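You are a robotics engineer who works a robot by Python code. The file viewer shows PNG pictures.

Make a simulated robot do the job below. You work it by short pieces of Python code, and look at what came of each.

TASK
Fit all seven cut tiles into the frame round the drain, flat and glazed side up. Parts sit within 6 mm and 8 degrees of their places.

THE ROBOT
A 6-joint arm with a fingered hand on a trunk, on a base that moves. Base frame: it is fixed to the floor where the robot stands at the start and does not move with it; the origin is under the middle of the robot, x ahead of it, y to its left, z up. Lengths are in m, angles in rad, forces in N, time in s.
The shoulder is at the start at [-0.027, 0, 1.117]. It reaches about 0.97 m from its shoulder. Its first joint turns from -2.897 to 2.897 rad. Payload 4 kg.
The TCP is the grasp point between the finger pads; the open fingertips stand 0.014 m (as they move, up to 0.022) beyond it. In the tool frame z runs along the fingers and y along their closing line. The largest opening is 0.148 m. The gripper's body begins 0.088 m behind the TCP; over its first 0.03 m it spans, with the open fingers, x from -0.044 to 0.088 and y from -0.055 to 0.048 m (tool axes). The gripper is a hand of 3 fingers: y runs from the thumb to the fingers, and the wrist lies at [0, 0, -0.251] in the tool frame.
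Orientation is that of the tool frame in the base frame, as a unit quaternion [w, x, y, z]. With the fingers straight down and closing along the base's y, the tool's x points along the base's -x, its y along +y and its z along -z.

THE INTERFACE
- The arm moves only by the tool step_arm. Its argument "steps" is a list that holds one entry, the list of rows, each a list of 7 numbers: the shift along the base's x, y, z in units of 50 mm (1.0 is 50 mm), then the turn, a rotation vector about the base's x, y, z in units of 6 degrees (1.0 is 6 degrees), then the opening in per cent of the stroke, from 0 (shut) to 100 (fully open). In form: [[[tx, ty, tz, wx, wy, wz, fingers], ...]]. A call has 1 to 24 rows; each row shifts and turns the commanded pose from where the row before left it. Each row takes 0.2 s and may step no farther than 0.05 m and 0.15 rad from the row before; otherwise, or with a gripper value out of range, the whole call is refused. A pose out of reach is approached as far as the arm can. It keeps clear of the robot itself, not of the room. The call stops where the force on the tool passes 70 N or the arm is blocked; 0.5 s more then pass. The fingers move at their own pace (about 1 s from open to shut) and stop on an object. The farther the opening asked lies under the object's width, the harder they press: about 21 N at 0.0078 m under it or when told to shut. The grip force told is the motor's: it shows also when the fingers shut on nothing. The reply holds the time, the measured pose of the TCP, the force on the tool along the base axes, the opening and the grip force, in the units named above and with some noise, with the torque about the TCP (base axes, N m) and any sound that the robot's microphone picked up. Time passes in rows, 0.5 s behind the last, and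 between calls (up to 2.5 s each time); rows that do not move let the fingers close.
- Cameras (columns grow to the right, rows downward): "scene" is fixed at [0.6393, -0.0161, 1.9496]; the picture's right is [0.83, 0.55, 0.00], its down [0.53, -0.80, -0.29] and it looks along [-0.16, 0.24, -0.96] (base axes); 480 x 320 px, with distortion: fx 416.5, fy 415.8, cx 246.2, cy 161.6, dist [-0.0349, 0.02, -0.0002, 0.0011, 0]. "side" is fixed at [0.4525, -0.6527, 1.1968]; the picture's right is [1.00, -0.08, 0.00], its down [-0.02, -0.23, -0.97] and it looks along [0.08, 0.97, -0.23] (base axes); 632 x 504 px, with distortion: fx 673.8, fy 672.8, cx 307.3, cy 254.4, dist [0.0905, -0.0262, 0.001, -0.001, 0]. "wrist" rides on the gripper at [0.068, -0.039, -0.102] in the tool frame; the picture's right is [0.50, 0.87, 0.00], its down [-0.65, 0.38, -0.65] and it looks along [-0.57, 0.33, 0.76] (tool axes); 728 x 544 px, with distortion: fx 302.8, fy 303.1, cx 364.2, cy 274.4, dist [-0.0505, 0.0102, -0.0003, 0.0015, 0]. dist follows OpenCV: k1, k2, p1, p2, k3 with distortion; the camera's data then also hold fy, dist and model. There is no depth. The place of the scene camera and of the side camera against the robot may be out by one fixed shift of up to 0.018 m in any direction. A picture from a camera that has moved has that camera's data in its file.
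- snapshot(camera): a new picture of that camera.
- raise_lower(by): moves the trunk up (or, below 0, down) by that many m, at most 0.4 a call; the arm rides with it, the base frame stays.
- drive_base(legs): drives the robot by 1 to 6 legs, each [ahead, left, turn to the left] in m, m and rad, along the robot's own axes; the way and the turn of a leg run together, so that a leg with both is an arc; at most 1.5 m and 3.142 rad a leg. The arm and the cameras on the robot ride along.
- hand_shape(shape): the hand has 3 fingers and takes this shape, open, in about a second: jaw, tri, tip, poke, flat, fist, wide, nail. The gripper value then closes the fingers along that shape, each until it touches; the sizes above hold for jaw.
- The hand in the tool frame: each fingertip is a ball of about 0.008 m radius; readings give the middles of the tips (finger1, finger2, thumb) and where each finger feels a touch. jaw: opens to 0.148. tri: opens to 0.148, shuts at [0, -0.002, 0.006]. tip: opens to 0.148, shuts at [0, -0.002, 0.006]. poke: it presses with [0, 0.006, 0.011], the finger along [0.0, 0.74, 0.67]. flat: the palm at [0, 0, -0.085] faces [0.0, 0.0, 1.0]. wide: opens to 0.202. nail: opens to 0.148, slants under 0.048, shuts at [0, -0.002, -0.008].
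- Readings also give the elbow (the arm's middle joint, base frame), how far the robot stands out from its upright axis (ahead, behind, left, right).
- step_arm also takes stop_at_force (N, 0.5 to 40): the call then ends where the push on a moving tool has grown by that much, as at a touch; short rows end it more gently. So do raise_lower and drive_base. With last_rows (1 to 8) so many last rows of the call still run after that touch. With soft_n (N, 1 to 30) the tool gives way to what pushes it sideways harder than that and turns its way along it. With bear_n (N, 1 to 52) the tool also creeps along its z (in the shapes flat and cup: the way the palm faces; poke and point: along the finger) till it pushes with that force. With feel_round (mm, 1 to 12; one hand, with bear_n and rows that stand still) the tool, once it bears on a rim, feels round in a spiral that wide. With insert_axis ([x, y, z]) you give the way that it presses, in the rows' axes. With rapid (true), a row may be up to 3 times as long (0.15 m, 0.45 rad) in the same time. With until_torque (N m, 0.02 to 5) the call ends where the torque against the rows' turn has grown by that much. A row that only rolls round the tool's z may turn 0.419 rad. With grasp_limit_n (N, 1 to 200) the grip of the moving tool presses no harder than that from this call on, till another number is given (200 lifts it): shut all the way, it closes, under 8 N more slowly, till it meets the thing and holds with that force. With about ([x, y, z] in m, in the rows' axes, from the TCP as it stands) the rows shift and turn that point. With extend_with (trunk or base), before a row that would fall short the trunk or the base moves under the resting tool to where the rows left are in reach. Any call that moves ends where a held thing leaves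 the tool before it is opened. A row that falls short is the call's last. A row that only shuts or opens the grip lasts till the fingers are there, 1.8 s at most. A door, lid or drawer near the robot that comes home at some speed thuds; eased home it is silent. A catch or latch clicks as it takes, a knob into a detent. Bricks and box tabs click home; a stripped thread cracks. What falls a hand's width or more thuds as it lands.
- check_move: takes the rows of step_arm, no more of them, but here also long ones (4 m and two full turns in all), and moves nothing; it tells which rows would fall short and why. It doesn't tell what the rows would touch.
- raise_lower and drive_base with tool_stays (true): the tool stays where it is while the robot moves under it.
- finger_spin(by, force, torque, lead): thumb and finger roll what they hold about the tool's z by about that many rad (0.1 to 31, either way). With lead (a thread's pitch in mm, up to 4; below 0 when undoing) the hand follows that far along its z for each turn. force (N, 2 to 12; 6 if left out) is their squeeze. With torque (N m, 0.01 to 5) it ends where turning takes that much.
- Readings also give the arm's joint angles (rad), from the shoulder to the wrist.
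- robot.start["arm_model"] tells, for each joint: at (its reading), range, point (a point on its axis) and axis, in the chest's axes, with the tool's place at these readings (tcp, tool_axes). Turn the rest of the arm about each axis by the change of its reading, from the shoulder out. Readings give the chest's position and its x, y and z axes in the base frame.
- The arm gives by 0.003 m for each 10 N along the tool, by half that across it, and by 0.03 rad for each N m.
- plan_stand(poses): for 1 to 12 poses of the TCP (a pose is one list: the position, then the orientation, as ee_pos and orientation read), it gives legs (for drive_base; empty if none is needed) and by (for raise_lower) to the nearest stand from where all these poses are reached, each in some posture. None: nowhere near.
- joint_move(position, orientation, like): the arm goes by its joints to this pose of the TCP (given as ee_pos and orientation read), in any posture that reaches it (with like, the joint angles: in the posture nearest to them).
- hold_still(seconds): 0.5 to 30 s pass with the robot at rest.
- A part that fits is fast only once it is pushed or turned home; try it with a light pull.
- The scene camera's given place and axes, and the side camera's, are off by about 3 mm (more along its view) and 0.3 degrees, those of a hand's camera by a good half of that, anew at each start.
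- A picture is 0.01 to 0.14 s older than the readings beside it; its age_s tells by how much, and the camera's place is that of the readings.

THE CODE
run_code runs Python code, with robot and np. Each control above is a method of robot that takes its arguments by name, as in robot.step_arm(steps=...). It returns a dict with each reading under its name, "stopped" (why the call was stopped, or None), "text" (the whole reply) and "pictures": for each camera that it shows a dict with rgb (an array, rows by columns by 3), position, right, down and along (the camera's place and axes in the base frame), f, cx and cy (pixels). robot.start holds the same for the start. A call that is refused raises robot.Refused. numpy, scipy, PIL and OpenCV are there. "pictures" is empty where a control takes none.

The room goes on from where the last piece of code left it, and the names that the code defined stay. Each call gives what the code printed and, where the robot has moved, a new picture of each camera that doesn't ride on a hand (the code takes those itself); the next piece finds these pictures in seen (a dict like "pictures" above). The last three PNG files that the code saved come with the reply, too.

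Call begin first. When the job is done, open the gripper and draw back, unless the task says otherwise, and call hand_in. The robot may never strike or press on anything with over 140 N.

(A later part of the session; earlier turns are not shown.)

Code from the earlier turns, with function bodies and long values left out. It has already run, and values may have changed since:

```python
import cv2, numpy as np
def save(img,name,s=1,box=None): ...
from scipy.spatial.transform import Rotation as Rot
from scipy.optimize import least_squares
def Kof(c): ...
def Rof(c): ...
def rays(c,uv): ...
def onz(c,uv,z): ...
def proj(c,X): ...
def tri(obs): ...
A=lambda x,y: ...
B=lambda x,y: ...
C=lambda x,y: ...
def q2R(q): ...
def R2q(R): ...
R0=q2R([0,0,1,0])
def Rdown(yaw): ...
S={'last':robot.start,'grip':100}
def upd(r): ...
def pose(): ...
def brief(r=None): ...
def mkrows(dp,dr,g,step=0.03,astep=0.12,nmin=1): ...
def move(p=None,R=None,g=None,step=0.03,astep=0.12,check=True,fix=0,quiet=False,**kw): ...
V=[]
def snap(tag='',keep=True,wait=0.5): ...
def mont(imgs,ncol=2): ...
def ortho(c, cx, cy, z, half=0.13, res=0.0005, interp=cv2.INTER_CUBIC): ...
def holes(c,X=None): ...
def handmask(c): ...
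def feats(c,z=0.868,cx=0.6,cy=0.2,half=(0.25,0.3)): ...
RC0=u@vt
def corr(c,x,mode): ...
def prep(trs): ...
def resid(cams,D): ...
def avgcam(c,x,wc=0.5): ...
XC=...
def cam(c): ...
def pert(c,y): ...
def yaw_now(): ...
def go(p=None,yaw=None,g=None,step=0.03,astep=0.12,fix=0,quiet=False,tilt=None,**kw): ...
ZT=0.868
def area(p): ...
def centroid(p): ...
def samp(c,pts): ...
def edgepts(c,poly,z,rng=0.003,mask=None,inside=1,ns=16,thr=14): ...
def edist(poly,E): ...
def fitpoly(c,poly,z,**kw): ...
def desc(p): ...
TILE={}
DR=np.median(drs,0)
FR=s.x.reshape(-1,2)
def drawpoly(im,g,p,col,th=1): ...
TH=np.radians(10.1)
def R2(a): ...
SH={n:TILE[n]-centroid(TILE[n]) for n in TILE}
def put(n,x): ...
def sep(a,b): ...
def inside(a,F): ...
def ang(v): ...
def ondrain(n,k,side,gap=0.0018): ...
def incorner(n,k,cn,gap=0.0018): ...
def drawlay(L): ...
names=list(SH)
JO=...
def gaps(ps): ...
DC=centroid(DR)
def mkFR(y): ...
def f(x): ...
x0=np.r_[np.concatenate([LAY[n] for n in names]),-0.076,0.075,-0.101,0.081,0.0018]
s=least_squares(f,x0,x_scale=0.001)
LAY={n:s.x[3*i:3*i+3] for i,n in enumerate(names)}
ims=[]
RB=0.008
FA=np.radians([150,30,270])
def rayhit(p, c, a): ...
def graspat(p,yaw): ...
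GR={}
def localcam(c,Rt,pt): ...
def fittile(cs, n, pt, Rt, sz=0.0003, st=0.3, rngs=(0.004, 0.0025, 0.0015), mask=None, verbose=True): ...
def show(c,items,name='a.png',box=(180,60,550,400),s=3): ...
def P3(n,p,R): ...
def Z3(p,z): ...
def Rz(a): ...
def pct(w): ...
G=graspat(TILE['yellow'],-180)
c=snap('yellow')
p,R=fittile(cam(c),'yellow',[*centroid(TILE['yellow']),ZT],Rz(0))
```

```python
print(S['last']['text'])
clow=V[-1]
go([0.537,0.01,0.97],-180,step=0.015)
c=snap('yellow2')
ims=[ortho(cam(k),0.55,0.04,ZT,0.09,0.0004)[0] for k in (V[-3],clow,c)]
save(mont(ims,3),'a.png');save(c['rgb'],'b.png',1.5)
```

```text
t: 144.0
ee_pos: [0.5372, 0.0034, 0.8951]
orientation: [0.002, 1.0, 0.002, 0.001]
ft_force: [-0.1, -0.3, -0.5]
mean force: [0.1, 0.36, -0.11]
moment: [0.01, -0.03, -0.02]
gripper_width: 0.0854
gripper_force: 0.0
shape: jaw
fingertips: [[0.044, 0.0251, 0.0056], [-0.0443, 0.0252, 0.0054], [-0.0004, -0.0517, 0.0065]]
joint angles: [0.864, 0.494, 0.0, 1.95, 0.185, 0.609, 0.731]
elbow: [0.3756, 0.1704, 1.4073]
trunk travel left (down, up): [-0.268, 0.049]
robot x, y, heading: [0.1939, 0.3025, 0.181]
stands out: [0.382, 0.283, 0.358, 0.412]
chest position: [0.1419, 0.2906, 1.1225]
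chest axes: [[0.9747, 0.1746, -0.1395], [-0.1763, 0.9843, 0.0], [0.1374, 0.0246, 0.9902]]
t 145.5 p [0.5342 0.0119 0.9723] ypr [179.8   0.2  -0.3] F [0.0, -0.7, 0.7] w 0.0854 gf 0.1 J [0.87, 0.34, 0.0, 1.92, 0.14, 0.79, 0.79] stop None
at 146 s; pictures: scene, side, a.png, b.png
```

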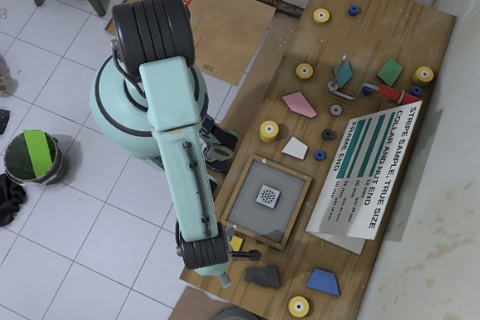

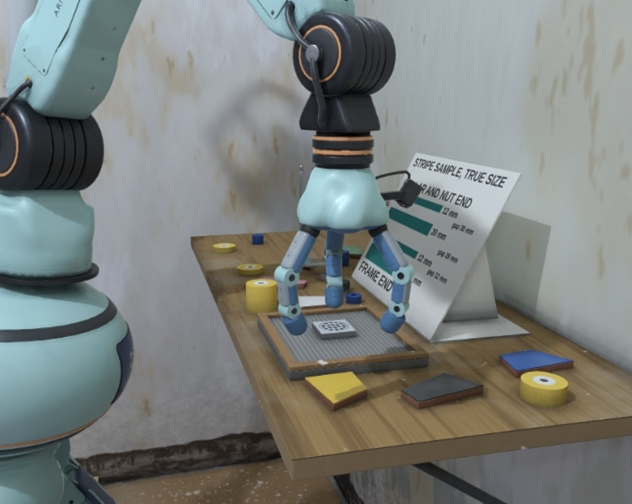

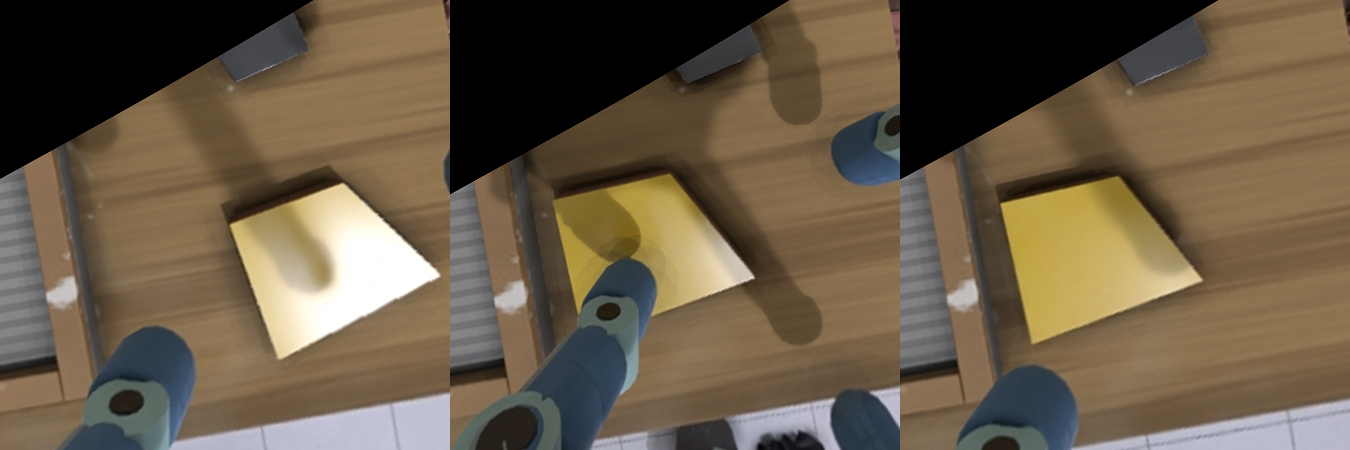

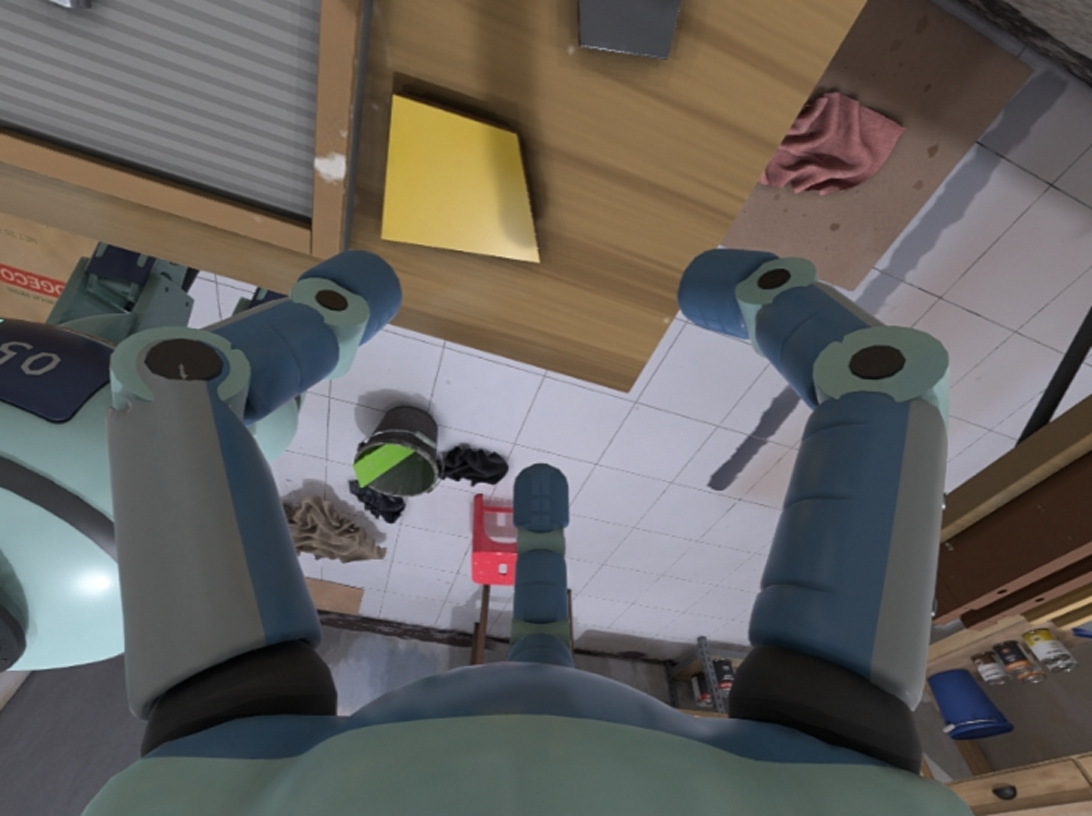

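```python
def initpose(n,corners):
    a=SH[n];b=np.array(corners);am=a.mean(0);bm=b.mean(0);Hh=(a-am).T@(b-bm);th=np.arctan2(Hh[0,1]-Hh[1,0],Hh[0,0]+Hh[1,1])
    return bm-R2(th)@am,np.degrees(th)
im,f,g=ortho(cam(c),0.55,0.04,ZT,0.09,0.0004)
xy,th=initpose('yellow',f(np.array([101,132,303,219]),np.array([205,344,280,176])))
p,R=fittile(cam(c),'yellow',[*xy,ZT],Rz(th))
CUR={n:(np.r_[centroid(TILE[n]),ZT],Rz(0)) for n in names};CUR['yellow']=(p,R)
go([p[0],p[1],0.93],-180,g=pct(0.016),step=0.015)
c=snap();p,R=fittile(cam(c),'yellow',p,R)
go([p[0],p[1],0.895],-180,step=0.008,fix=1)
def down(dist,F=3,rowstep=0.002,g=None,**kw):
    g=S['grip'] if g is None else g
    n=min(24,int(np.ceil(dist/rowstep)))
    r=upd(robot.step_arm(steps=[[[0,0,-dist/n/0.05,0,0,0,float(g)]]*n],stop_at_force=F,**kw));brief();return r
r=down(0.018,3);print(r['text'])
c=snap();show(cam(c),[(P3('yellow',p,R),(255,0,0))])
```

```text
yellow pose [0.5376 0.0543 0.868 ] ypr [-7.3 -0.1  0.1] inl [20, 20, 20, 20] rms 0.09
t 147.3 p [0.5382 0.0533 0.9272] ypr [ 1.798e+02 -1.000e-01 -0.000e+00] F [0.8, -1.0, 0.1] w 0.0187 gf 0.3 J [0.78, 0.37, 0.0, 2.04, 0.17, 0.64, 0.84] stop None
yellow pose [0.5389 0.0536 0.868 ] ypr [-7.5 -0.2  0.2] inl [20, 1, 15, 20] rms 0.08
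t 149.6 p [0.5389 0.0541 0.897 ] ypr [-1.798e+02 -1.000e-01  1.000e-01] F [-0.2, 0.7, 0.0] w 0.0155 gf 0.0 J [0.77, 0.44, 0.0, 2.04, 0.19, 0.57, 0.82] stop None
t 151.6 p [0.5407 0.0527 0.8852] ypr [-1.798e+02 -1.000e-01  1.000e-01] F [0.0, 0.4, 1.3] w 0.0157 gf 0.0 J [0.77, 0.46, 0.0, 2.04, 0.19, 0.54, 0.81] stop stopped in row 7: the force on the tool changed by as much as was asked; the commanded pose now lies on the row's line, as far along as the tool got
t: 151.6
ee_pos: [0.5407, 0.0527, 0.8852]
orientation: [-0.001, 1.0, 0.002, 0.001]
ft_force: [0.0, 0.4, 1.3]
moment: [0.0, 0.0, -0.01]
gripper_width: 0.0157
gripper_force: 0.0
shape: jaw
fingertips: [[0.0138, 0.0066, 0.0055], [-0.0132, 0.0075, 0.0062], [-0.0001, -0.0158, 0.0056]]
touch: [[0.012, 0.0075, 0.0147], -, -]
joint angles: [0.77, 0.463, 0.0, 2.042, 0.194, 0.543, 0.81]
elbow: [0.3804, 0.1905, 1.414]
joints allow a turn about the tool's z of: [2.094, -3.84]
trunk travel left (down, up): [-0.268, 0.049]
robot x, y, heading: [0.1939, 0.3025, 0.181]
stands out: [0.394, 0.283, 0.358, 0.365]
chest position: [0.1419, 0.2906, 1.1225]
chest axes: [[0.9747, 0.1746, -0.1395], [-0.1763, 0.9843, 0.0], [0.1373, 0.0246, 0.9902]]
stopped in row 7: the force on the tool changed by as much as was asked; the commanded pose now lies on the row's line, as far along as the tool got
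at 152 s; pictures: scene, side, a.png
```

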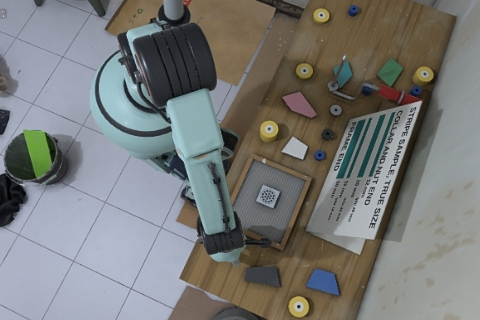

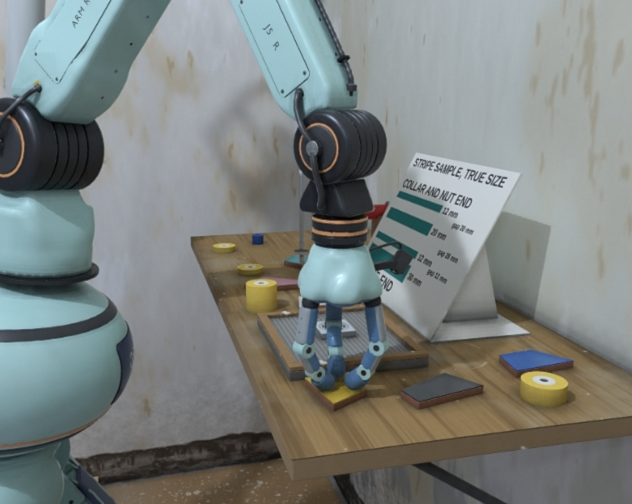

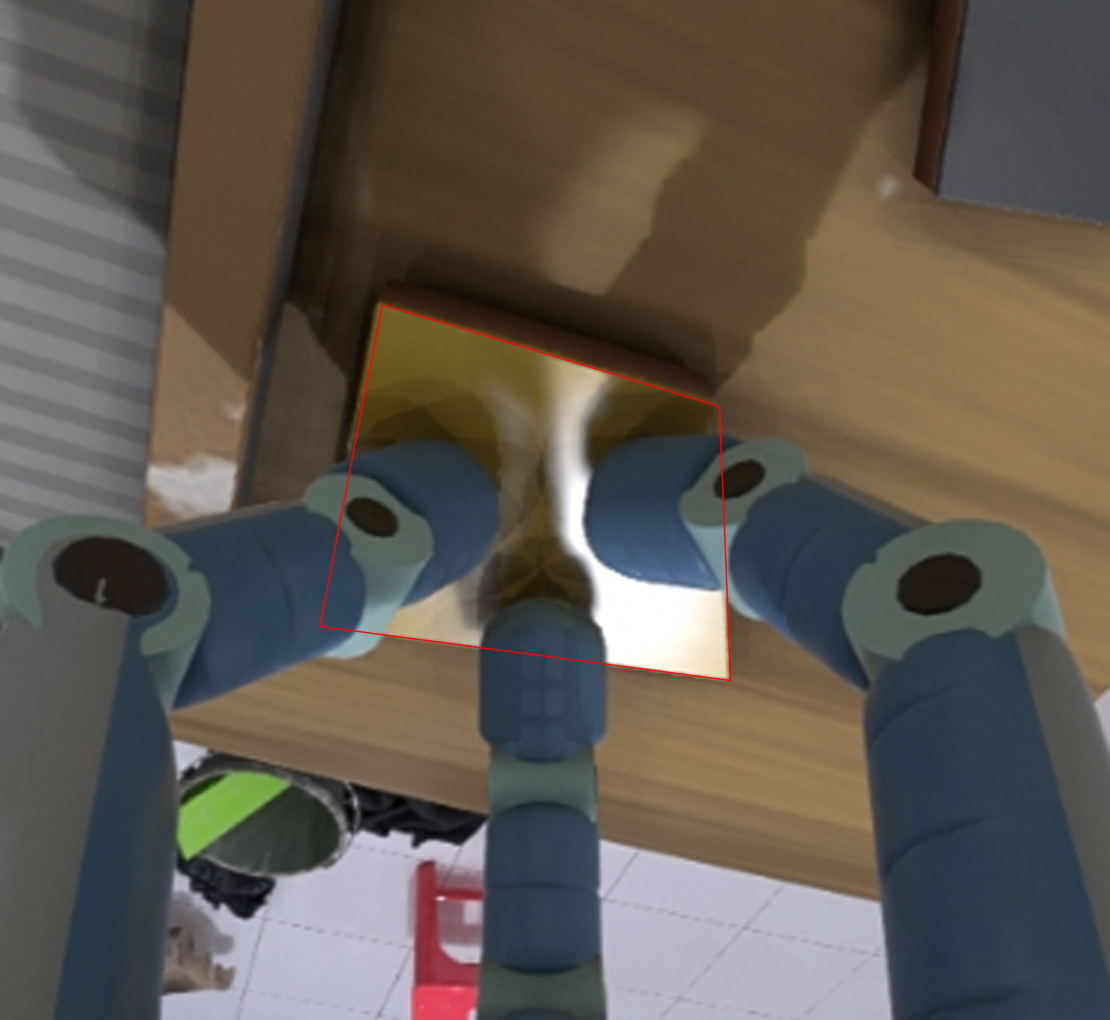

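```python
g_=float(S['grip'])
r=upd(robot.step_arm(steps=[[[0,0,0,0,0,0,g_]]*3+[[0.0006/0.05,-0.004/0.05,0,0,0,0,g_]]*10+[[0,0,0,0,0,0,g_]]*1],bear_n=5));print(r['text'])
c=snap();a=show(cam(c),[],None)
p0,_=pose()
go(p0+[0,0,0.01],step=0.004)
go(p0+[0,0,0.07],g=58,step=0.015)
c=snap('yellow3')
p,R=fittile(cam(c),'yellow',CUR['yellow'][0]+[0.006,-0.038,0],CUR['yellow'][1],rngs=(0.008,0.004,0.002))
b=show(cam(c),[(P3('yellow',p,R),(255,0,0))],None)
save(mont([a,b]),'a.png',0.6)
```

```text
t: 155.4
ee_pos: [0.5462, 0.0141, 0.8835]
orientation: [-0.001, 1.0, 0.002, 0.001]
ft_force: [-0.4, 0.3, 6.6]
moment: [0.08, -0.02, 0.02]
gripper_width: 0.0155
gripper_force: 0.0
shape: jaw
fingertips: [[0.0138, 0.0066, 0.0055], [-0.0125, 0.0077, 0.0062], [0.0002, -0.0151, 0.006]]
touch: [-, [-0.0141, 0.0033, 0.0148], [-0.0007, -0.0175, 0.015]]
joint angles: [0.834, 0.518, 0.0, 1.941, 0.19, 0.597, 0.756]
elbow: [0.3856, 0.172, 1.3991]
joints allow a turn about the tool's z of: [2.269, -3.665]
trunk travel left (down, up): [-0.268, 0.049]
robot x, y, heading: [0.1939, 0.3025, 0.181]
stands out: [0.393, 0.283, 0.358, 0.405]
chest position: [0.1417, 0.291, 1.1226]
chest axes: [[0.9747, 0.1746, -0.1393], [-0.1763, 0.9843, -0.0004], [0.1371, 0.0249, 0.9902]]
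t 156.9 p [0.5458 0.0136 0.8922] ypr [-1.8e+02  1.0e-01 -0.0e+00] F [-0.1, -0.4, -0.3] w 0.0162 gf 0.1 J [0.83, 0.5, 0.0, 1.94, 0.18, 0.62, 0.78] stop None
t 158.3 p [0.5448 0.0129 0.9545] ypr [-1.8e+02  1.0e-01 -1.0e-01] F [-0.2, -0.7, -0.2] w 0.0851 gf 0.1 J [0.85, 0.39, 0.0, 1.91, 0.15, 0.76, 0.8] stop None
yellow pose [0.5455 0.0257 0.868 ] ypr [-14.1  -0.1   0.1] inl [0, 5, 0, 8] rms 0.21
at 159 s; pictures: scene, side, a.png
```

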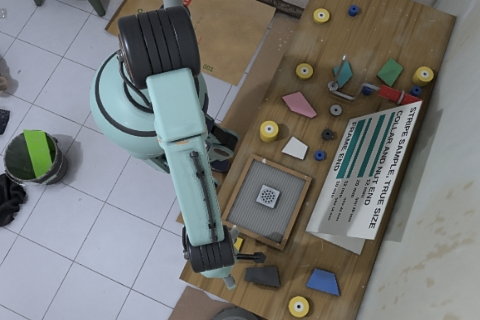

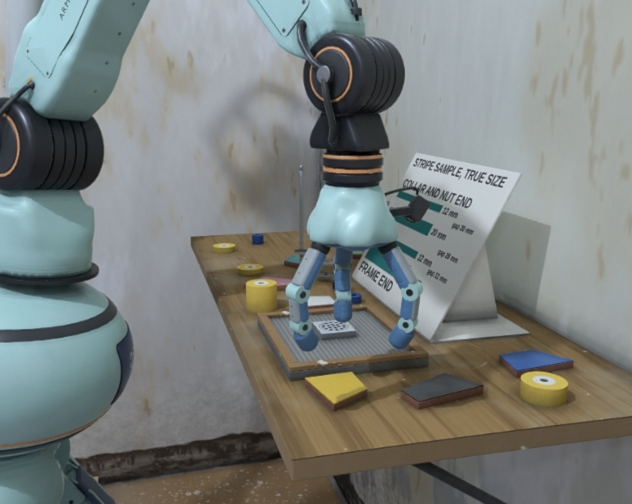

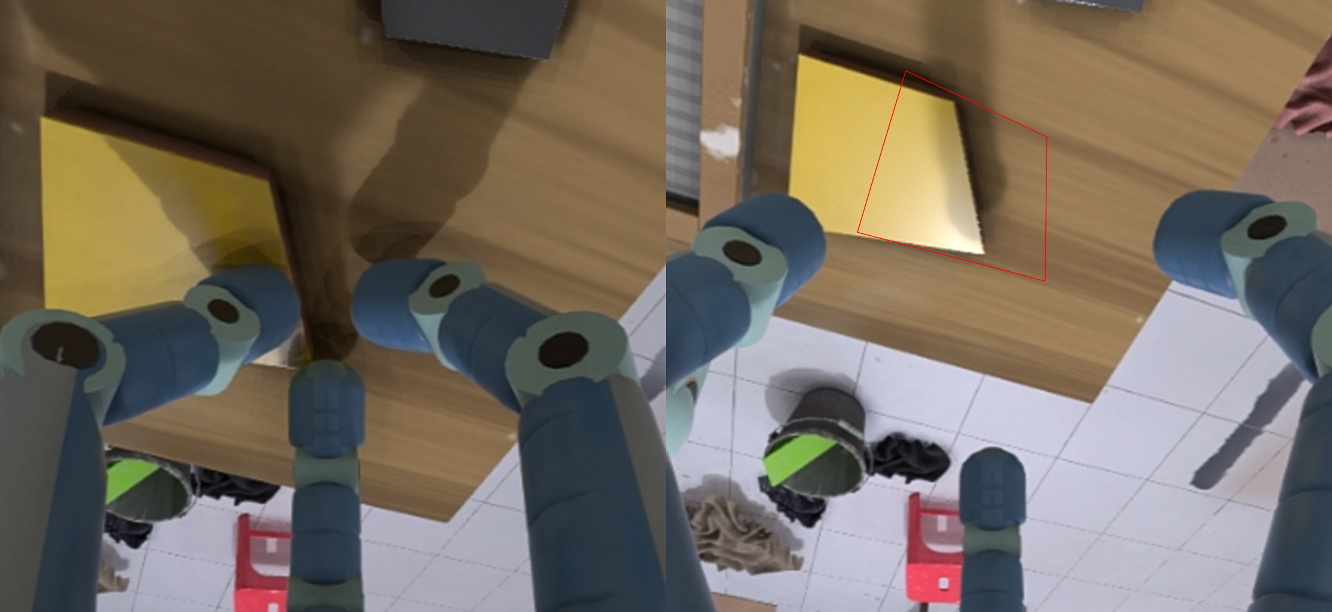

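```python
p,R=fittile(cam(c),'yellow',CUR['yellow'][0]+[0.001,-0.003,0],CUR['yellow'][1],rngs=(0.006,0.004,0.002));CUR['yellow']=(p,R)
def cur2(n): return P3(n,*CUR[n])[:,:2]
FO=mkFR(np.array([-76.4-12,76.4+12,-101.4-12,81.5+12])/1000)
poly=cur2('yellow')
nw=np.array([-np.sin(TH),np.cos(TH)])
print('gap',((FO[1]-poly)@nw*1000).round(1))
for y in range(0,40,4):
    g_=graspat(poly,y);tips=g_['c']+g_['r']*np.c_[np.cos(FA+np.radians(y)),np.sin(FA+np.radians(y))]
    print({k:(np.round(v,4).tolist()) for k,v in g_.items()},((FO[1]-tips)@nw*1000).round(1))
im,f,g=ortho(cam(c),0.55,0.06,ZT,0.07,0.0002);drawpoly(im,g,poly,(255,0,0));drawpoly(im,g,FO,(0,255,0));save(im,'a.png')
```

```text
yellow pose [0.538  0.0532 0.868 ] ypr [-7.3 -0.2  0.2] inl [17, 17, 20, 20] rms 0.08
gap [220.1 223.  294.9 268.5]
{'yaw': 0, 'c': [0.5348, 0.0457], 'r': 0.0433, 'edges': [1, 3, 2], 'marg': [6, 24, 2], 'ang': [-50, 17, -39], 'off': 0.0082, 'cost': 0.0} [230.4 243.5 300.9]
{'yaw': 4, 'c': [0.5358, 0.0483], 'r': 0.0427, 'edges': [1, 3, 2], 'marg': [6, 19, 7], 'ang': [-46, 21, -35], 'off': 0.0054, 'cost': 0.0} [230.8 238.6 298.4]
{'yaw': 8, 'c': [0.5368, 0.0508], 'r': 0.0423, 'edges': [1, 3, 2], 'marg': [7, 14, 12], 'ang': [-42, 25, -31], 'off': 0.0027, 'cost': 0.0} [231.1 233.8 295.9]
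{'yaw': 12, 'c': [0.5378, 0.0532], 'r': 0.0421, 'edges': [1, 3, 2], 'marg': [7, 9, 17], 'ang': [-38, 29, -27], 'off': 0.0003, 'cost': 0.0} [231.5 229.1 293.5]
{'yaw': 16, 'c': [0.5387, 0.0557], 'r': 0.0422, 'edges': [1, 3, 2], 'marg': [8, 5, 22], 'ang': [-34, 33, -23], 'off': 0.0026, 'cost': 0.0} [231.9 224.4 291.1]
{'yaw': 20, 'c': [0.5397, 0.0582], 'r': 0.0424, 'edges': [1, 3, 2], 'marg': [8, 0, 27], 'ang': [-30, 37, -19], 'off': 0.0052, 'cost': 0.0} [232.3 219.7 288.6]
{'yaw': 24, 'c': [0.5407, 0.0607], 'r': 0.0429, 'edges': [1, 3, 2], 'marg': [8, -5, 22], 'ang': [-26, 41, -15], 'off': 0.0079, 'cost': 0.0} [232.7 214.8 286.1]
{'yaw': 28, 'c': [0.5414, 0.0619], 'r': 0.0427, 'edges': [1, 0, 2], 'marg': [10, -7, 18], 'ang': [-22, -45, -11], 'off': 0.0093, 'cost': 0.0} [234.5 211.8 284.1]
{'yaw': 32, 'c': [0.5415, 0.0609], 'r': 0.0413, 'edges': [1, 0, 2], 'marg': [14, -4, 15], 'ang': [-18, -41, -7], 'off': 0.0085, 'cost': 0.0} [238.7 211.9 282.8]
{'yaw': 36, 'c': [0.5416, 0.06], 'r': 0.0403, 'edges': [1, 0, 2], 'marg': [18, -1, 13], 'ang': [-14, -37, -3], 'off': 0.0076, 'cost': 0.0} [242.6 212.1 281.6]
at 159 s; pictures: a.png
```

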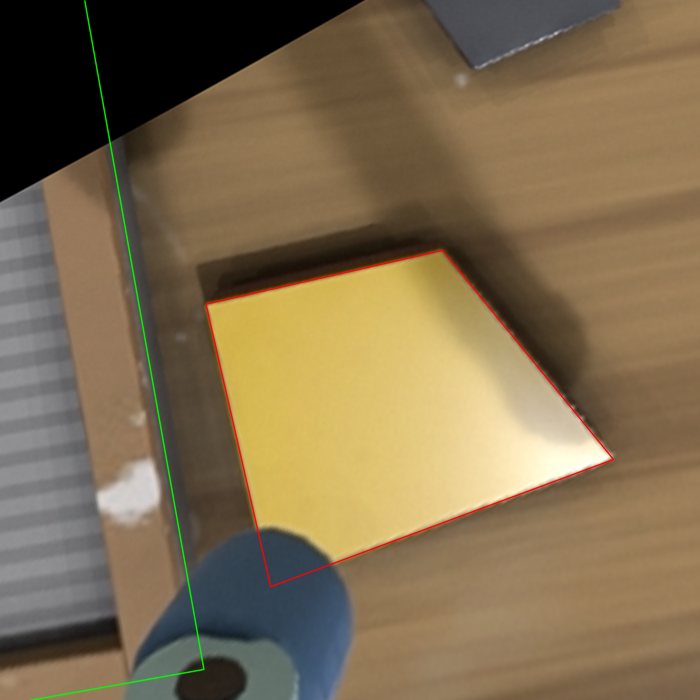

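```python
def servo(p,yaw=None,R=None,n=5,tol=0.0004,atol=0.25,g=None,verbose=True,gain=1.0,**kw):
    g=S['grip'] if g is None else g
    Rt=Rdown(yaw) if R is None else R
    log=[]
    for it in range(n+1):
        p0,Rc=pose();dp=np.array(p)-p0;dr=(Rt*Rc.inv()).as_rotvec()
        log.append((dp*1000).round(1).tolist())
        if (np.linalg.norm(dp)<tol and np.degrees(np.linalg.norm(dr))<atol) or it==n: break
        r=upd(robot.step_arm(steps=[mkrows(dp*gain,dr*gain,g,0.005,0.05)],**kw));S['grip']=g
        if r['stopped']: print('STOPPED',r['stopped']);break
    if verbose: print('servo',log,'rot',np.degrees(dr).round(2))
G=graspat(poly,-110)
go([*G['c'],0.93],-110,g=57,step=0.015)
c=snap();p,R=fittile(cam(c),'yellow',*CUR['yellow'])
go([*G['c'],0.90],-110,step=0.008)
servo([*G['c'],0.895],-110)
c=snap();p,R=fittile(cam(c),'yellow',*CUR['yellow'])
show(cam(c),[(P3('yellow',p,R),(255,0,0))])
```

```text
t 161.4 p [0.5405 0.0548 0.9292] ypr [-1.099e+02  3.000e-01 -1.000e-01] F [0.3, -0.2, 0.3] w 0.0851 gf 0.1 J [0.78, 0.37, 0.0, 2.03, 0.16, 0.65, -0.37] stop None
yellow pose [0.5393 0.0542 0.868 ] ypr [-7.2 -0.1  0.2] inl [20, 20, 20, 20] rms 0.05
t 163.1 p [0.535  0.0508 0.9006] ypr [-1.101e+02 -1.000e-01  2.000e-01] F [-0.4, 0.6, 1.3] w 0.0851 gf 0.0 J [0.79, 0.43, 0.0, 2.05, 0.19, 0.58, -0.41] stop None
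servo [[2.3, 1.2, -5.6], [0.1, -1.1, 0.5], [-1.0, 1.5, -0.1], [-1.5, -0.4, -0.4], [1.6, 0.3, 0.3], [-0.0, -1.3, 0.3]] rot [-0.13  0.19  0.2 ]
yellow pose [0.5387 0.0542 0.8681] ypr [-7.3 -0.2  0.1] inl [20, 20, 20, 20] rms 0.04
at 166 s; pictures: scene, side, a.png
```

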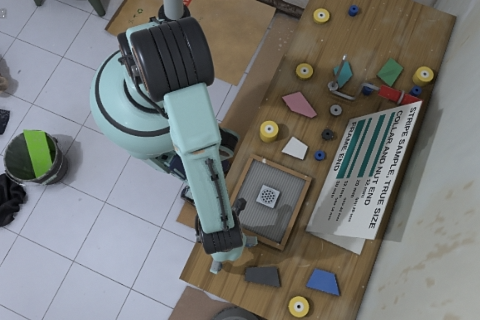

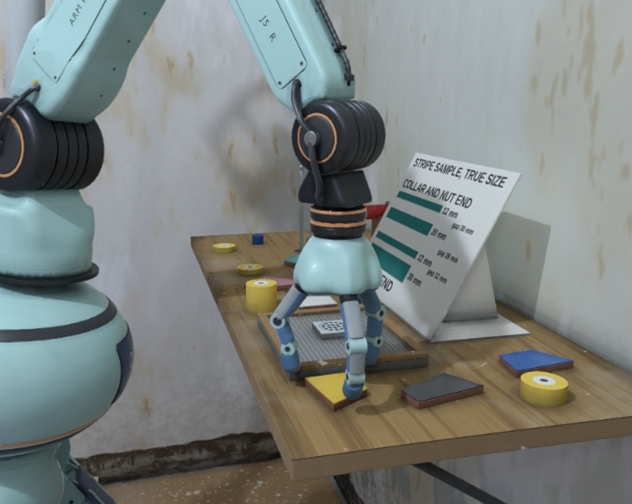

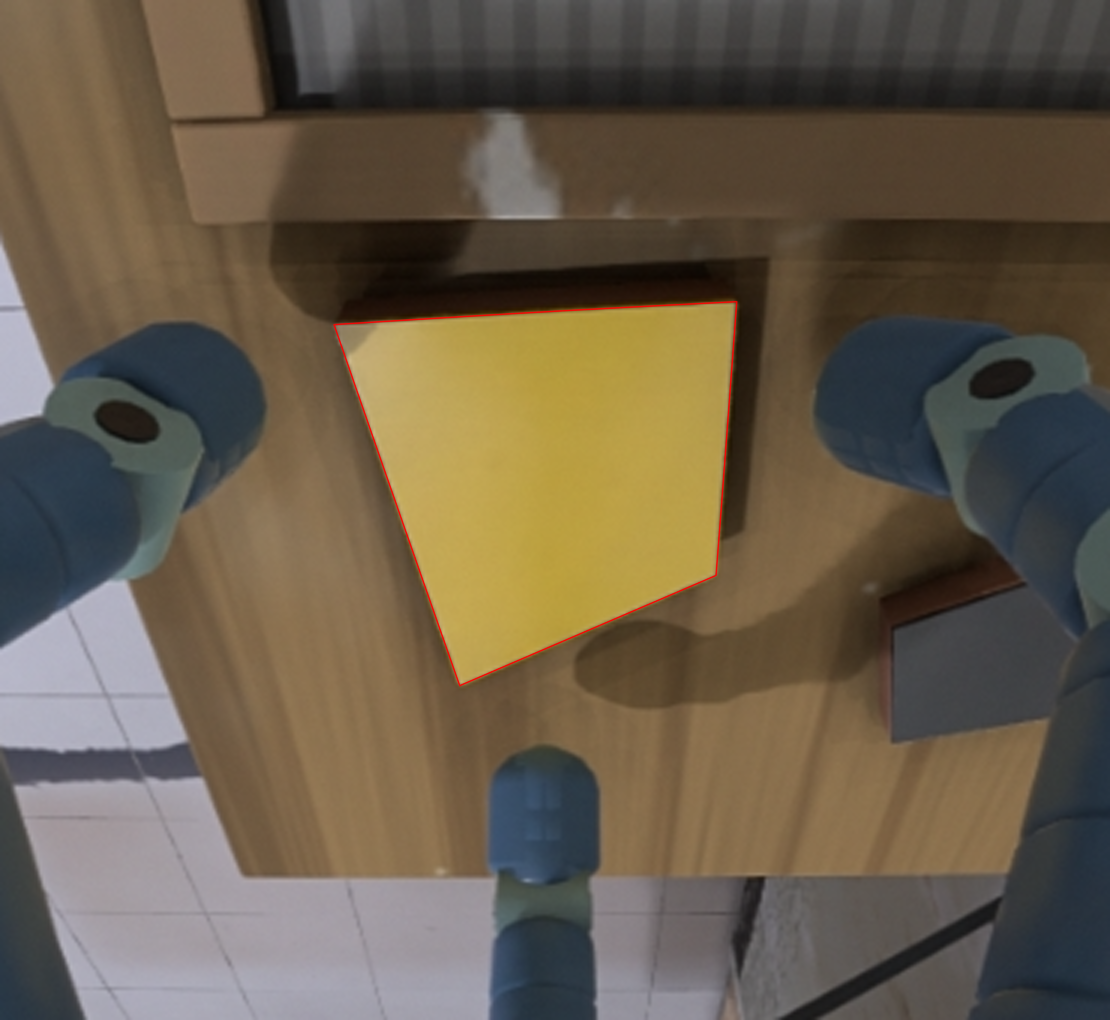

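```python
YP=np.array([0.5387,0.0542,ZT]);YR=Rz(-7.3)
def truepos(c):
    # TCP position by sight: the camera is moved so that the tile stands at its reference pose
    cc=cam(c);p,R=fittile(cc,'yellow',YP,YR,sz=0.003,st=0.2,verbose=False)
    pe,Re=c['ee'];loc=localcam(cc,R,p)
    Rc=Rof(loc)@YR.as_matrix().T;pc=YR.apply(loc['position'])+YP
    off=Rot.from_rotvec(XC[3:]).as_matrix()@(RC0@np.array([0.068,-0.039,-0.102])+XC[:3])
    return pc-Rc.T@off
def rec(tag):
    c=snap(keep=False,wait=0);pe,Re=c['ee']
    pc=c['position']-Rof(c).T@RC0@np.array([0.068,-0.039,-0.102])
    o=np.array([*G['c'],0.895])
    print(tag,'ee',((pe-o)*1000).round(1),'cam',((pc-o)*1000).round(1),'vis',((truepos(c)-o)*1000).round(1))
g_=float(S['grip'])
rec('start')
for i in range(2): upd(robot.hold_still(seconds=0.7));rec('hold ')
for i in range(3): upd(robot.step_arm(steps=[[[0,0,0,0,0,0,g_]]]));rec('zero ')
for d in ([1,0,0],[1,0,0],[-1,0,0],[-1,0,0],[0,-1,0],[0,-1,0],[0,1,0],[0,1,0],[0,0,3],[0,0,-3],[0.3,0,0],[0.3,0,0],[0.3,0,0]):
    upd(robot.step_arm(steps=[[[d[0]/50,d[1]/50,d[2]/50,0,0,0,g_]]]));rec(str(d))
    if d==[0,0,-3]: upd(robot.hold_still(seconds=1));rec('hold ')
```

```text
start ee [-0.1  1.2 -0.3] cam [0.5 0.4 0.4] vis [ 0.2  0.8 -0.1]
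hold  ee [-0.1  1.2 -0.3] cam [0.5 0.4 0.5] vis [ 0.2  0.8 -0.1]
hold  ee [-0.1  1.2 -0.3] cam [0.5 0.4 0.5] vis [ 0.2  0.8 -0.1]
zero  ee [-0.1  1.1 -0.3] cam [0.5 0.4 0.5] vis [ 0.2  0.8 -0.1]
zero  ee [-0.1  1.2 -0.3] cam [0.5 0.4 0.5] vis [ 0.2  0.8 -0.1]
zero  ee [-0.1  1.2 -0.3] cam [0.5 0.4 0.5] vis [ 0.2  0.8 -0.1]
[1, 0, 0] ee [ 1.9  0.5 -0.3] cam [ 0.  -0.5  0.4] vis [ 1.3  0.7 -0.2]
[1, 0, 0] ee [3.6 0.8 0.8] cam [ 1.7 -0.9 -0.2] vis [ 2.4  0.4 -0.1]
[-1, 0, 0] ee [ 1.4  0.1 -0.2] cam [-0.2  0.4 -0.1] vis [ 1.1  0.6 -0.1]
[-1, 0, 0] ee [0.8 0.3 0.4] cam [-0.1  0.2 -0.8] vis [ 0.2 -0.  -0.1]
[0, -1, 0] ee [0.8 0.3 0.4] cam [-0.1  0.2 -0.8] vis [ 0.2  0.1 -0.1]
[0, -1, 0] ee [-0.7 -1.   0. ] cam [-1.  -2.5 -0.4] vis [-0.2 -1.4 -0. ]
[0, 1, 0] ee [-1.2 -1.2 -0.3] cam [-1.5 -2.7 -0.7] vis [-0.6 -0.6 -0.1]
[0, 1, 0] ee [-1.1  1.2 -0.4] cam [-1.5 -0.8 -1.4] vis [-0.6  0.7 -1.1]
[0, 0, 3] ee [-0.1  0.7  1.6] cam [ 0.1 -0.4  2.6] vis [-0.2  0.5  2.4]
[0, 0, -3] ee [0.  2.1 0. ] cam [-1.2  0.8 -0.1] vis [-0.8  1.4 -0.2]
hold  ee [0.2 1.6 0.1] cam [-1.   0.4 -0. ] vis [-0.6  1.  -0. ]
[0.3, 0, 0] ee [0.2 1.6 0.1] cam [-1.   0.4 -0. ] vis [-0.6  1.  -0. ]
[0.3, 0, 0] ee [0.8 2.7 1.1] cam [ 0.1  0.9 -0.8] vis [0.2 1.6 0. ]
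[0.3, 0, 0] ee [0.8 2.6 1.1] cam [ 0.1  0.8 -0.8] vis [ 0.2  1.6 -0. ]
at 176 s; pictures: scene, side
```

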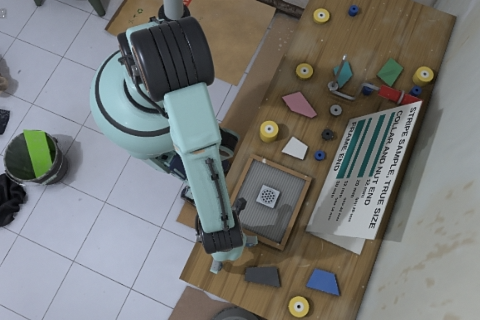

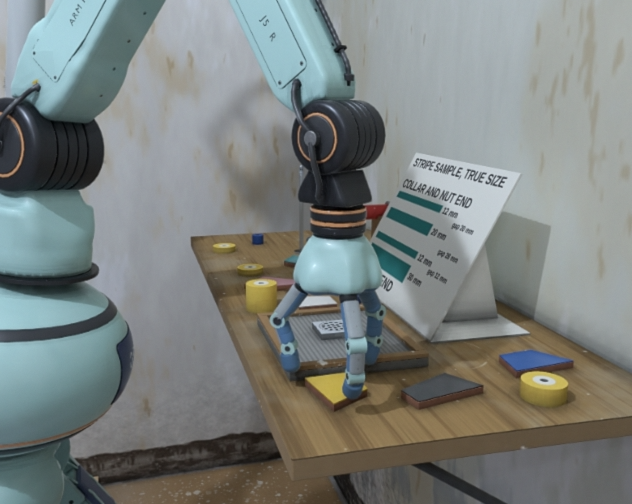

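```python
def rel(d=(0,0,0),rot=(0,0,0),g=None,step=0.005,astep=0.05,pad=0,quiet=False,**kw):
    g=float(S['grip'] if g is None else g)
    rows=mkrows(np.array(d,float),np.radians(rot),g,step,astep)+[[0,0,0,0,0,0,g]]*pad
    for i in range(0,len(rows),24):
        r=upd(robot.step_arm(steps=[rows[i:i+24]],**kw));S['grip']=g
        if r['stopped']: break
    if not quiet: brief()
    return r
def tips(r=None):
    r=r or S['last'];t=np.array(r['fingertips']);print('tips r',(np.hypot(t[:,0],t[:,1])*1000).round(1),'z',(t[:,2]*1000).round(1),'a',np.degrees(np.arctan2(t[:,1],t[:,0])).round(1),'touch',r.get('touch'),'M',r['moment'])
r=down(0.024,3);tips()
```

```text
t 178.8 p [0.5377 0.0522 0.8747] ypr [-1.102e+02 -2.000e-01  1.000e-01] F [0.4, 0.4, 0.0] w 0.085 gf 0.2 J [0.77, 0.48, 0.0, 2.05, 0.2, 0.52, -0.42] stop stopped in row 12: the force on the tool changed by as much as was asked; the commanded pose now lies on the row's line, as far along as the tool got
tips r [49.4 50.2 51.3] z [6.2 5.8 5.9] a [ 29.9 150.8 -90.8] touch [None, [-0.0459, 0.0233, 0.0147], None] M [-0.04, 0.05, 0.03]
at 179 s; pictures: scene, side
```

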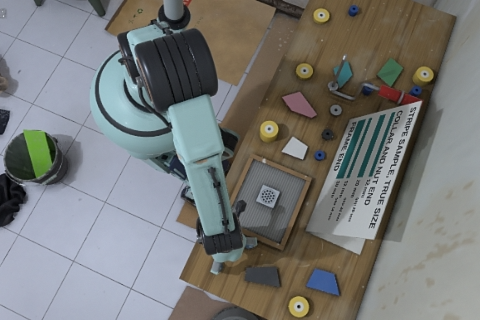

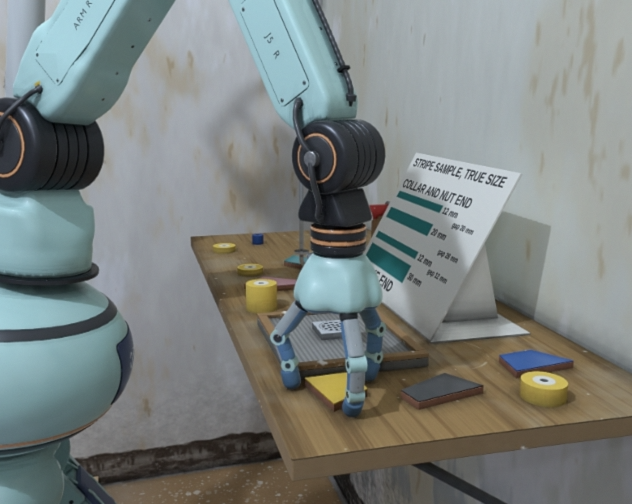

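```python
rel((0,0,0.001))
c0=snap(keep=False,wait=0);p,R=fittile(cam(c0),'yellow',YP,YR)
r=rel(g=0,grasp_limit_n=7,pad=3);tips();print(r['text'])
c=snap(keep=False);p,R=fittile(cam(c),'yellow',p,R,sz=0.001,st=1)
show(cam(c),[(P3('yellow',p,R),(255,0,0))])
```

```text
t 179.3 p [0.5382 0.0521 0.8769] ypr [-1.101e+02 -2.000e-01  1.000e-01] F [0.3, -0.1, 0.6] w 0.085 gf 0.0 J [0.77, 0.48, 0.0, 2.04, 0.2, 0.52, -0.42] stop None
yellow pose [0.5388 0.0533 0.8682] ypr [-7.4  0.  -0.1] inl [20, 20, 20, 20] rms 0.04
t 180.9 p [0.5383 0.052  0.8768] ypr [-1.101e+02 -2.000e-01  1.000e-01] F [-0.7, 0.3, 0.0] w 0.0612 gf 6.9 J [0.77, 0.48, 0.0, 2.04, 0.2, 0.52, -0.42] stop None
tips r [39.2 38.5 38.2] z [6.4 6.1 6.2] a [ 30.8 150.1 -89.4] touch [[0.0299, 0.015, 0.0068], [-0.0283, 0.0129, 0.0059], [0.0037, -0.0339, 0.0056]] M [-0.02, 0.01, 0.0]
t: 180.9
ee_pos: [0.5383, 0.052, 0.8768]
orientation: [0.0, 0.82, 0.573, 0.002]
ft_force: [-0.7, 0.3, 0.0]
mean force: [0.01, -0.06, 0.28]
moment: [-0.02, 0.01, 0.0]
gripper_width: 0.0612
gripper_force: 6.9
shape: jaw
fingertips: [[0.0337, 0.0201, 0.0064], [-0.0334, 0.0192, 0.0061], [0.0004, -0.0382, 0.0062]]
touch: [[0.0299, 0.015, 0.0068], [-0.0283, 0.0129, 0.0059], [0.0037, -0.0339, 0.0056]]
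joint angles: [0.773, 0.483, 0.0, 2.044, 0.204, 0.522, -0.417]
elbow: [0.3821, 0.1886, 1.4085]
joints allow a turn about the tool's z of: [3.316, -2.618]
trunk travel left (down, up): [-0.268, 0.049]
robot x, y, heading: [0.1939, 0.3025, 0.181]
stands out: [0.361, 0.283, 0.358, 0.379]
chest position: [0.142, 0.2906, 1.1225]
chest axes: [[0.9747, 0.1746, -0.1396], [-0.1763, 0.9843, 0.0], [0.1374, 0.0246, 0.9902]]
yellow pose [0.5374 0.0539 0.8684] ypr [-10.4  -0.6   0. ] inl [20, 16, 16, 14] rms 0.07
at 181 s; pictures: scene, side, a.png
```

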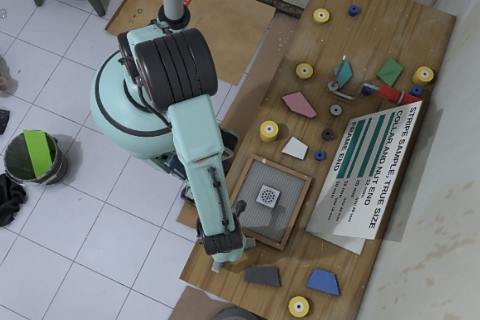

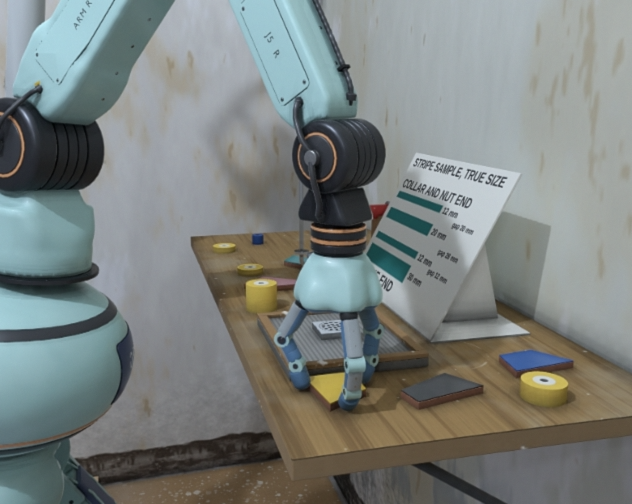

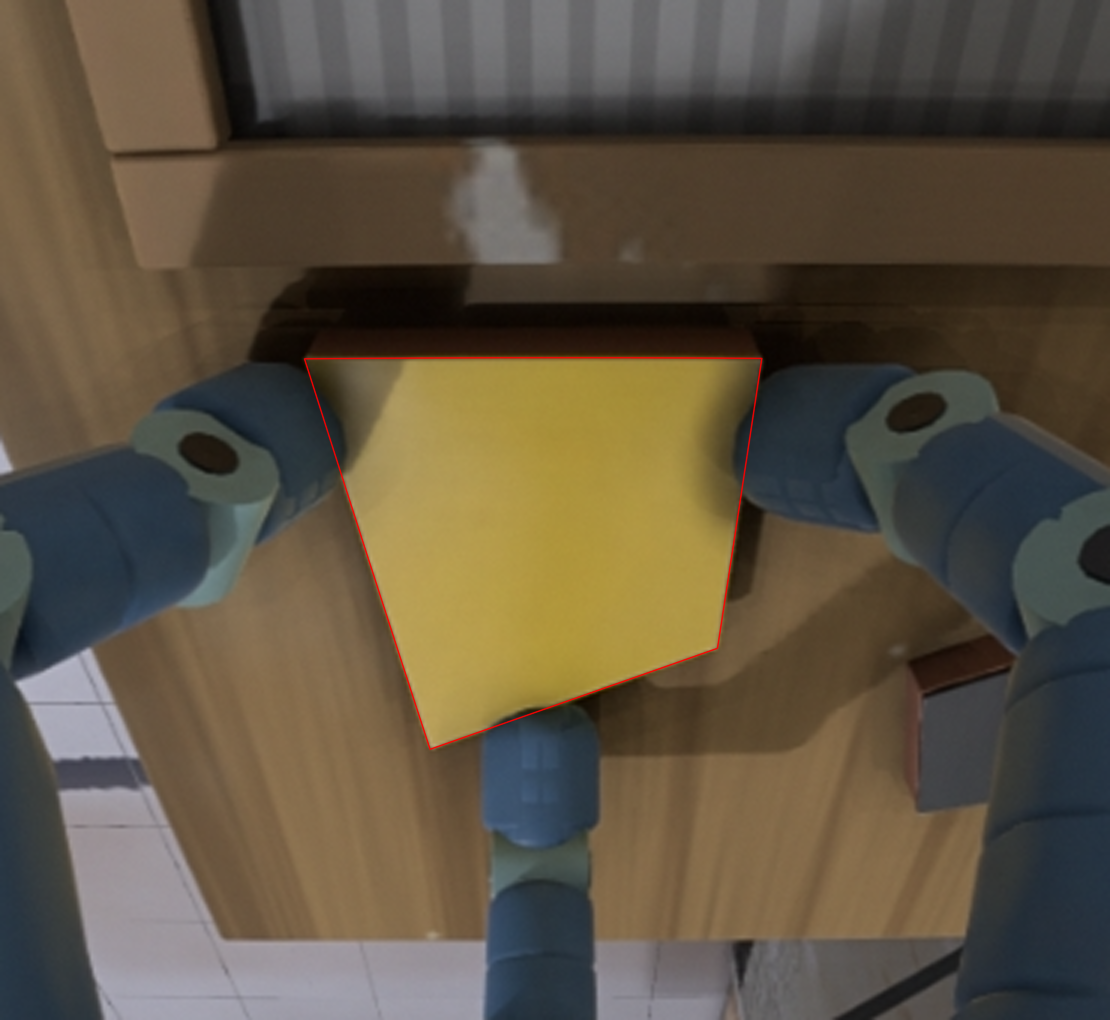

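```python
OFFC=Rot.from_rotvec(XC[3:]).as_matrix()@(RC0@np.array([0.068,-0.039,-0.102])+XC[:3])
RCT=Rot.from_rotvec(XC[3:]).as_matrix()@RC0
def toolof(cc):
    Rc=Rof(cc);return cc['position']-Rc.T@OFFC,Rot.from_matrix(Rc.T@RCT)
def inhand(cc,p,R):
    pe,Re=toolof(cc);return Re.inv().apply(p-pe),Re.inv()*R
def fromhand(cc,h):
    pe,Re=toolof(cc);return pe+Re.apply(h[0]),Re*h[1]
def hdesc(h): return 'in hand '+str((h[0]*1000).round(1))+' ypr '+str((R0*h[1]).as_euler('zyx',degrees=True).round(1))
def lookheld(n,h,name='a.png',wait=0.5,**kw):
    c=snap(keep=False,wait=wait);cc=cam(c);p,R=fittile(cc,n,*fromhand(cc,h),sz=0.001,st=2,**kw);h2=inhand(cc,p,R);print(hdesc(h2))
    if name: show(cc,[(P3(n,p,R),(255,0,0))],name)
    return cc,h2
HH=inhand(cam(c),p,R);print(hdesc(HH))
rel((0,0,0.006),step=0.002);tips()
cc,HH=lookheld('yellow',HH)
cc,HH=lookheld('yellow',HH,wait=4);tips();print(S['last']['mean force'])
```

```text
in hand [ 2.  -1.3  8. ] ypr [99.8  0.1  0.4]
t 182.3 p [0.5391 0.0529 0.8812] ypr [-1.102e+02 -2.000e-01  1.000e-01] F [0.2, 0.0, -1.5] w 0.0619 gf 6.9 J [0.78, 0.47, 0.0, 2.04, 0.2, 0.54, -0.41] stop None
tips r [39.1 37.1 38.2] z [5.9 4.9 6.2] a [ 29.3 150.6 -89.4] touch [[0.0313, 0.0143, 0.0052], [-0.0285, 0.0125, 0.006], [0.0024, -0.0348, 0.0059]] M [0.0, 0.02, -0.02]
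yellow pose [0.5377 0.0548 0.8732] ypr [-9.6 -1.1 -0.3] inl [20, 17, 16, 14] rms 0.08
in hand [ 2.4 -1.5  8.1] ypr [ 1.006e+02 -1.000e-01  1.000e+00]
yellow pose [0.5376 0.0544 0.8728] ypr [-10.   -0.9   0.9] inl [20, 16, 16, 14] rms 0.07
in hand [ 2.  -1.4  8.4] ypr [100.2   1.    0.4]
tips r [39.1 38.8 38.2] z [5.9 6.1 6.2] a [ 29.3 150.7 -89.4] touch [[0.0321, 0.0148, 0.0062], [-0.0295, 0.0129, 0.0069], [0.0028, -0.0343, 0.0064]] M [0.03, -0.02, 0.01]
[-0.06, 0.06, -0.76]
at 187 s; pictures: scene, side, a.png
```

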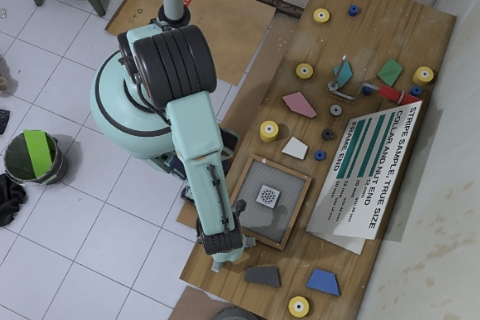

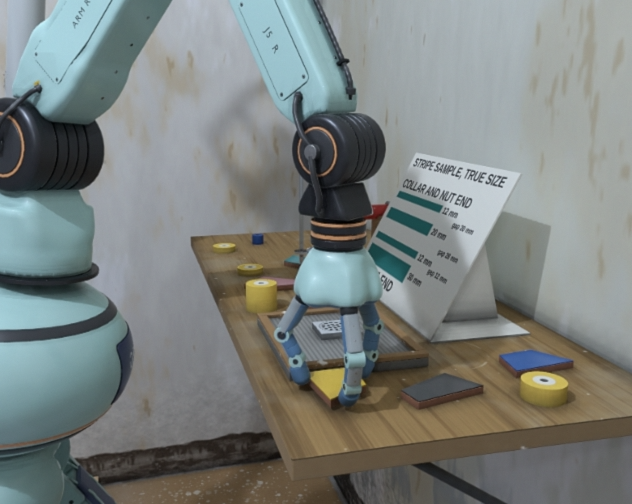

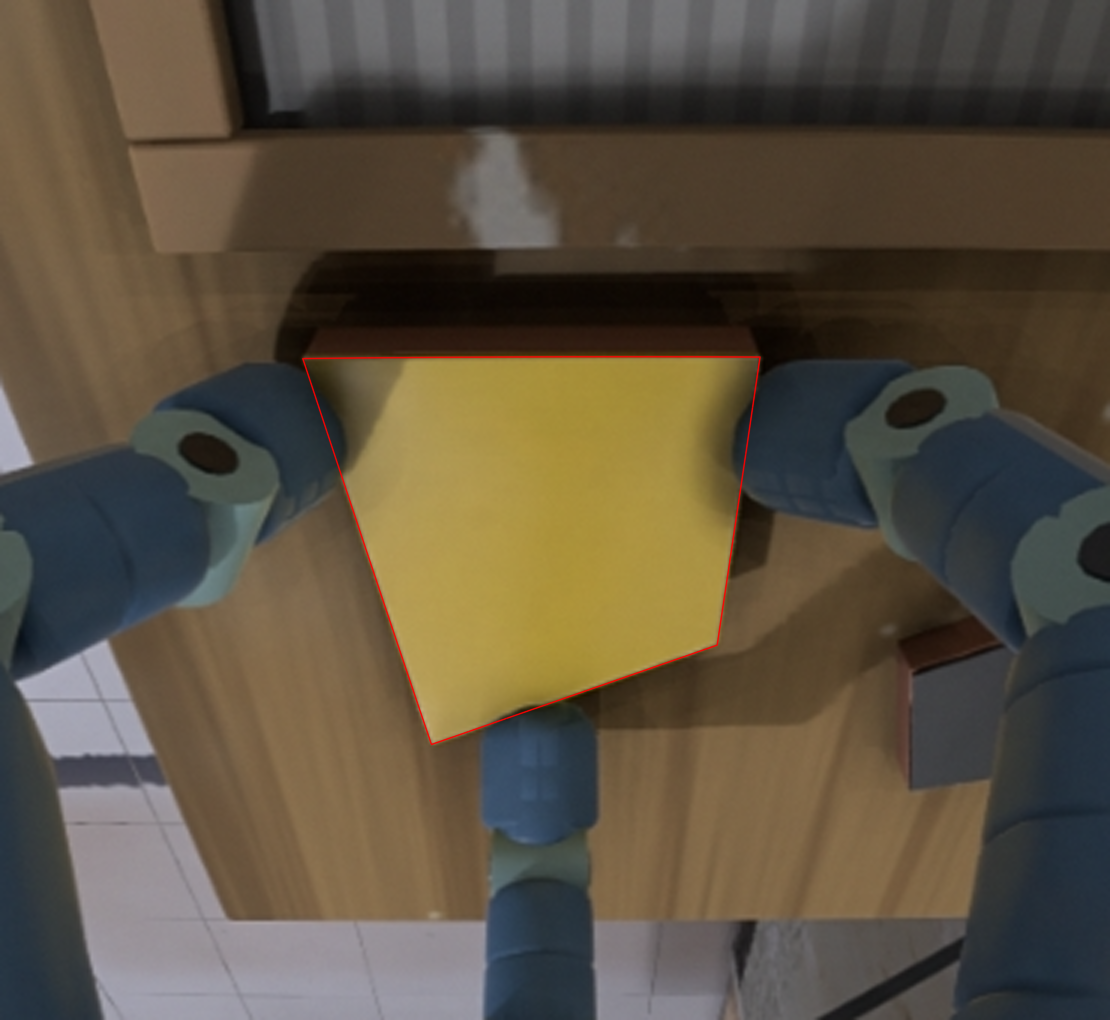

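```python
rel((0.004,-0.025,0.012),step=0.004)
r=upd(robot.drive_base(legs=[[-0.02,-0.18,0.0]],tool_stays=True));brief();print(r['robot x, y, heading'],r['chest position']);tips()
cc,HH=lookheld('yellow',HH)
```

```text
t 188.7 p [0.5414 0.0283 0.8946] ypr [-1.102e+02 -2.000e-01  1.000e-01] F [0.9, 0.4, -0.7] w 0.0613 gf 7.1 J [0.82, 0.47, 0.0, 1.98, 0.19, 0.59, -0.44] stop None
t 192.9 p [0.5417 0.0319 0.8948] ypr [-1.095e+02  1.000e-01  5.000e-01] F [-0.1, 0.4, 0.4] w 0.0619 gf 6.8 J [0.43, 0.3, 0.0, 2.28, 0.15, 0.44, -0.04] stop None
[0.2074, 0.1273, 0.181] [0.1522, 0.1141, 1.1213]
tips r [38.1 37.7 38.2] z [4.8 4.1 6.2] a [ 30.4 151.8 -89.4] touch [[0.0314, 0.0142, 0.0062], [-0.0287, 0.0129, 0.0052], [0.0032, -0.0351, 0.0056]] M [0.03, -0.02, 0.02]
yellow pose [0.5405 0.0338 0.8864] ypr [-9.4 -0.9 -0. ] inl [20, 17, 16, 14] rms 0.08
in hand [ 2.  -1.7  8.2] ypr [100.1  -0.2   1. ]
at 193 s; pictures: scene, side, a.png
```

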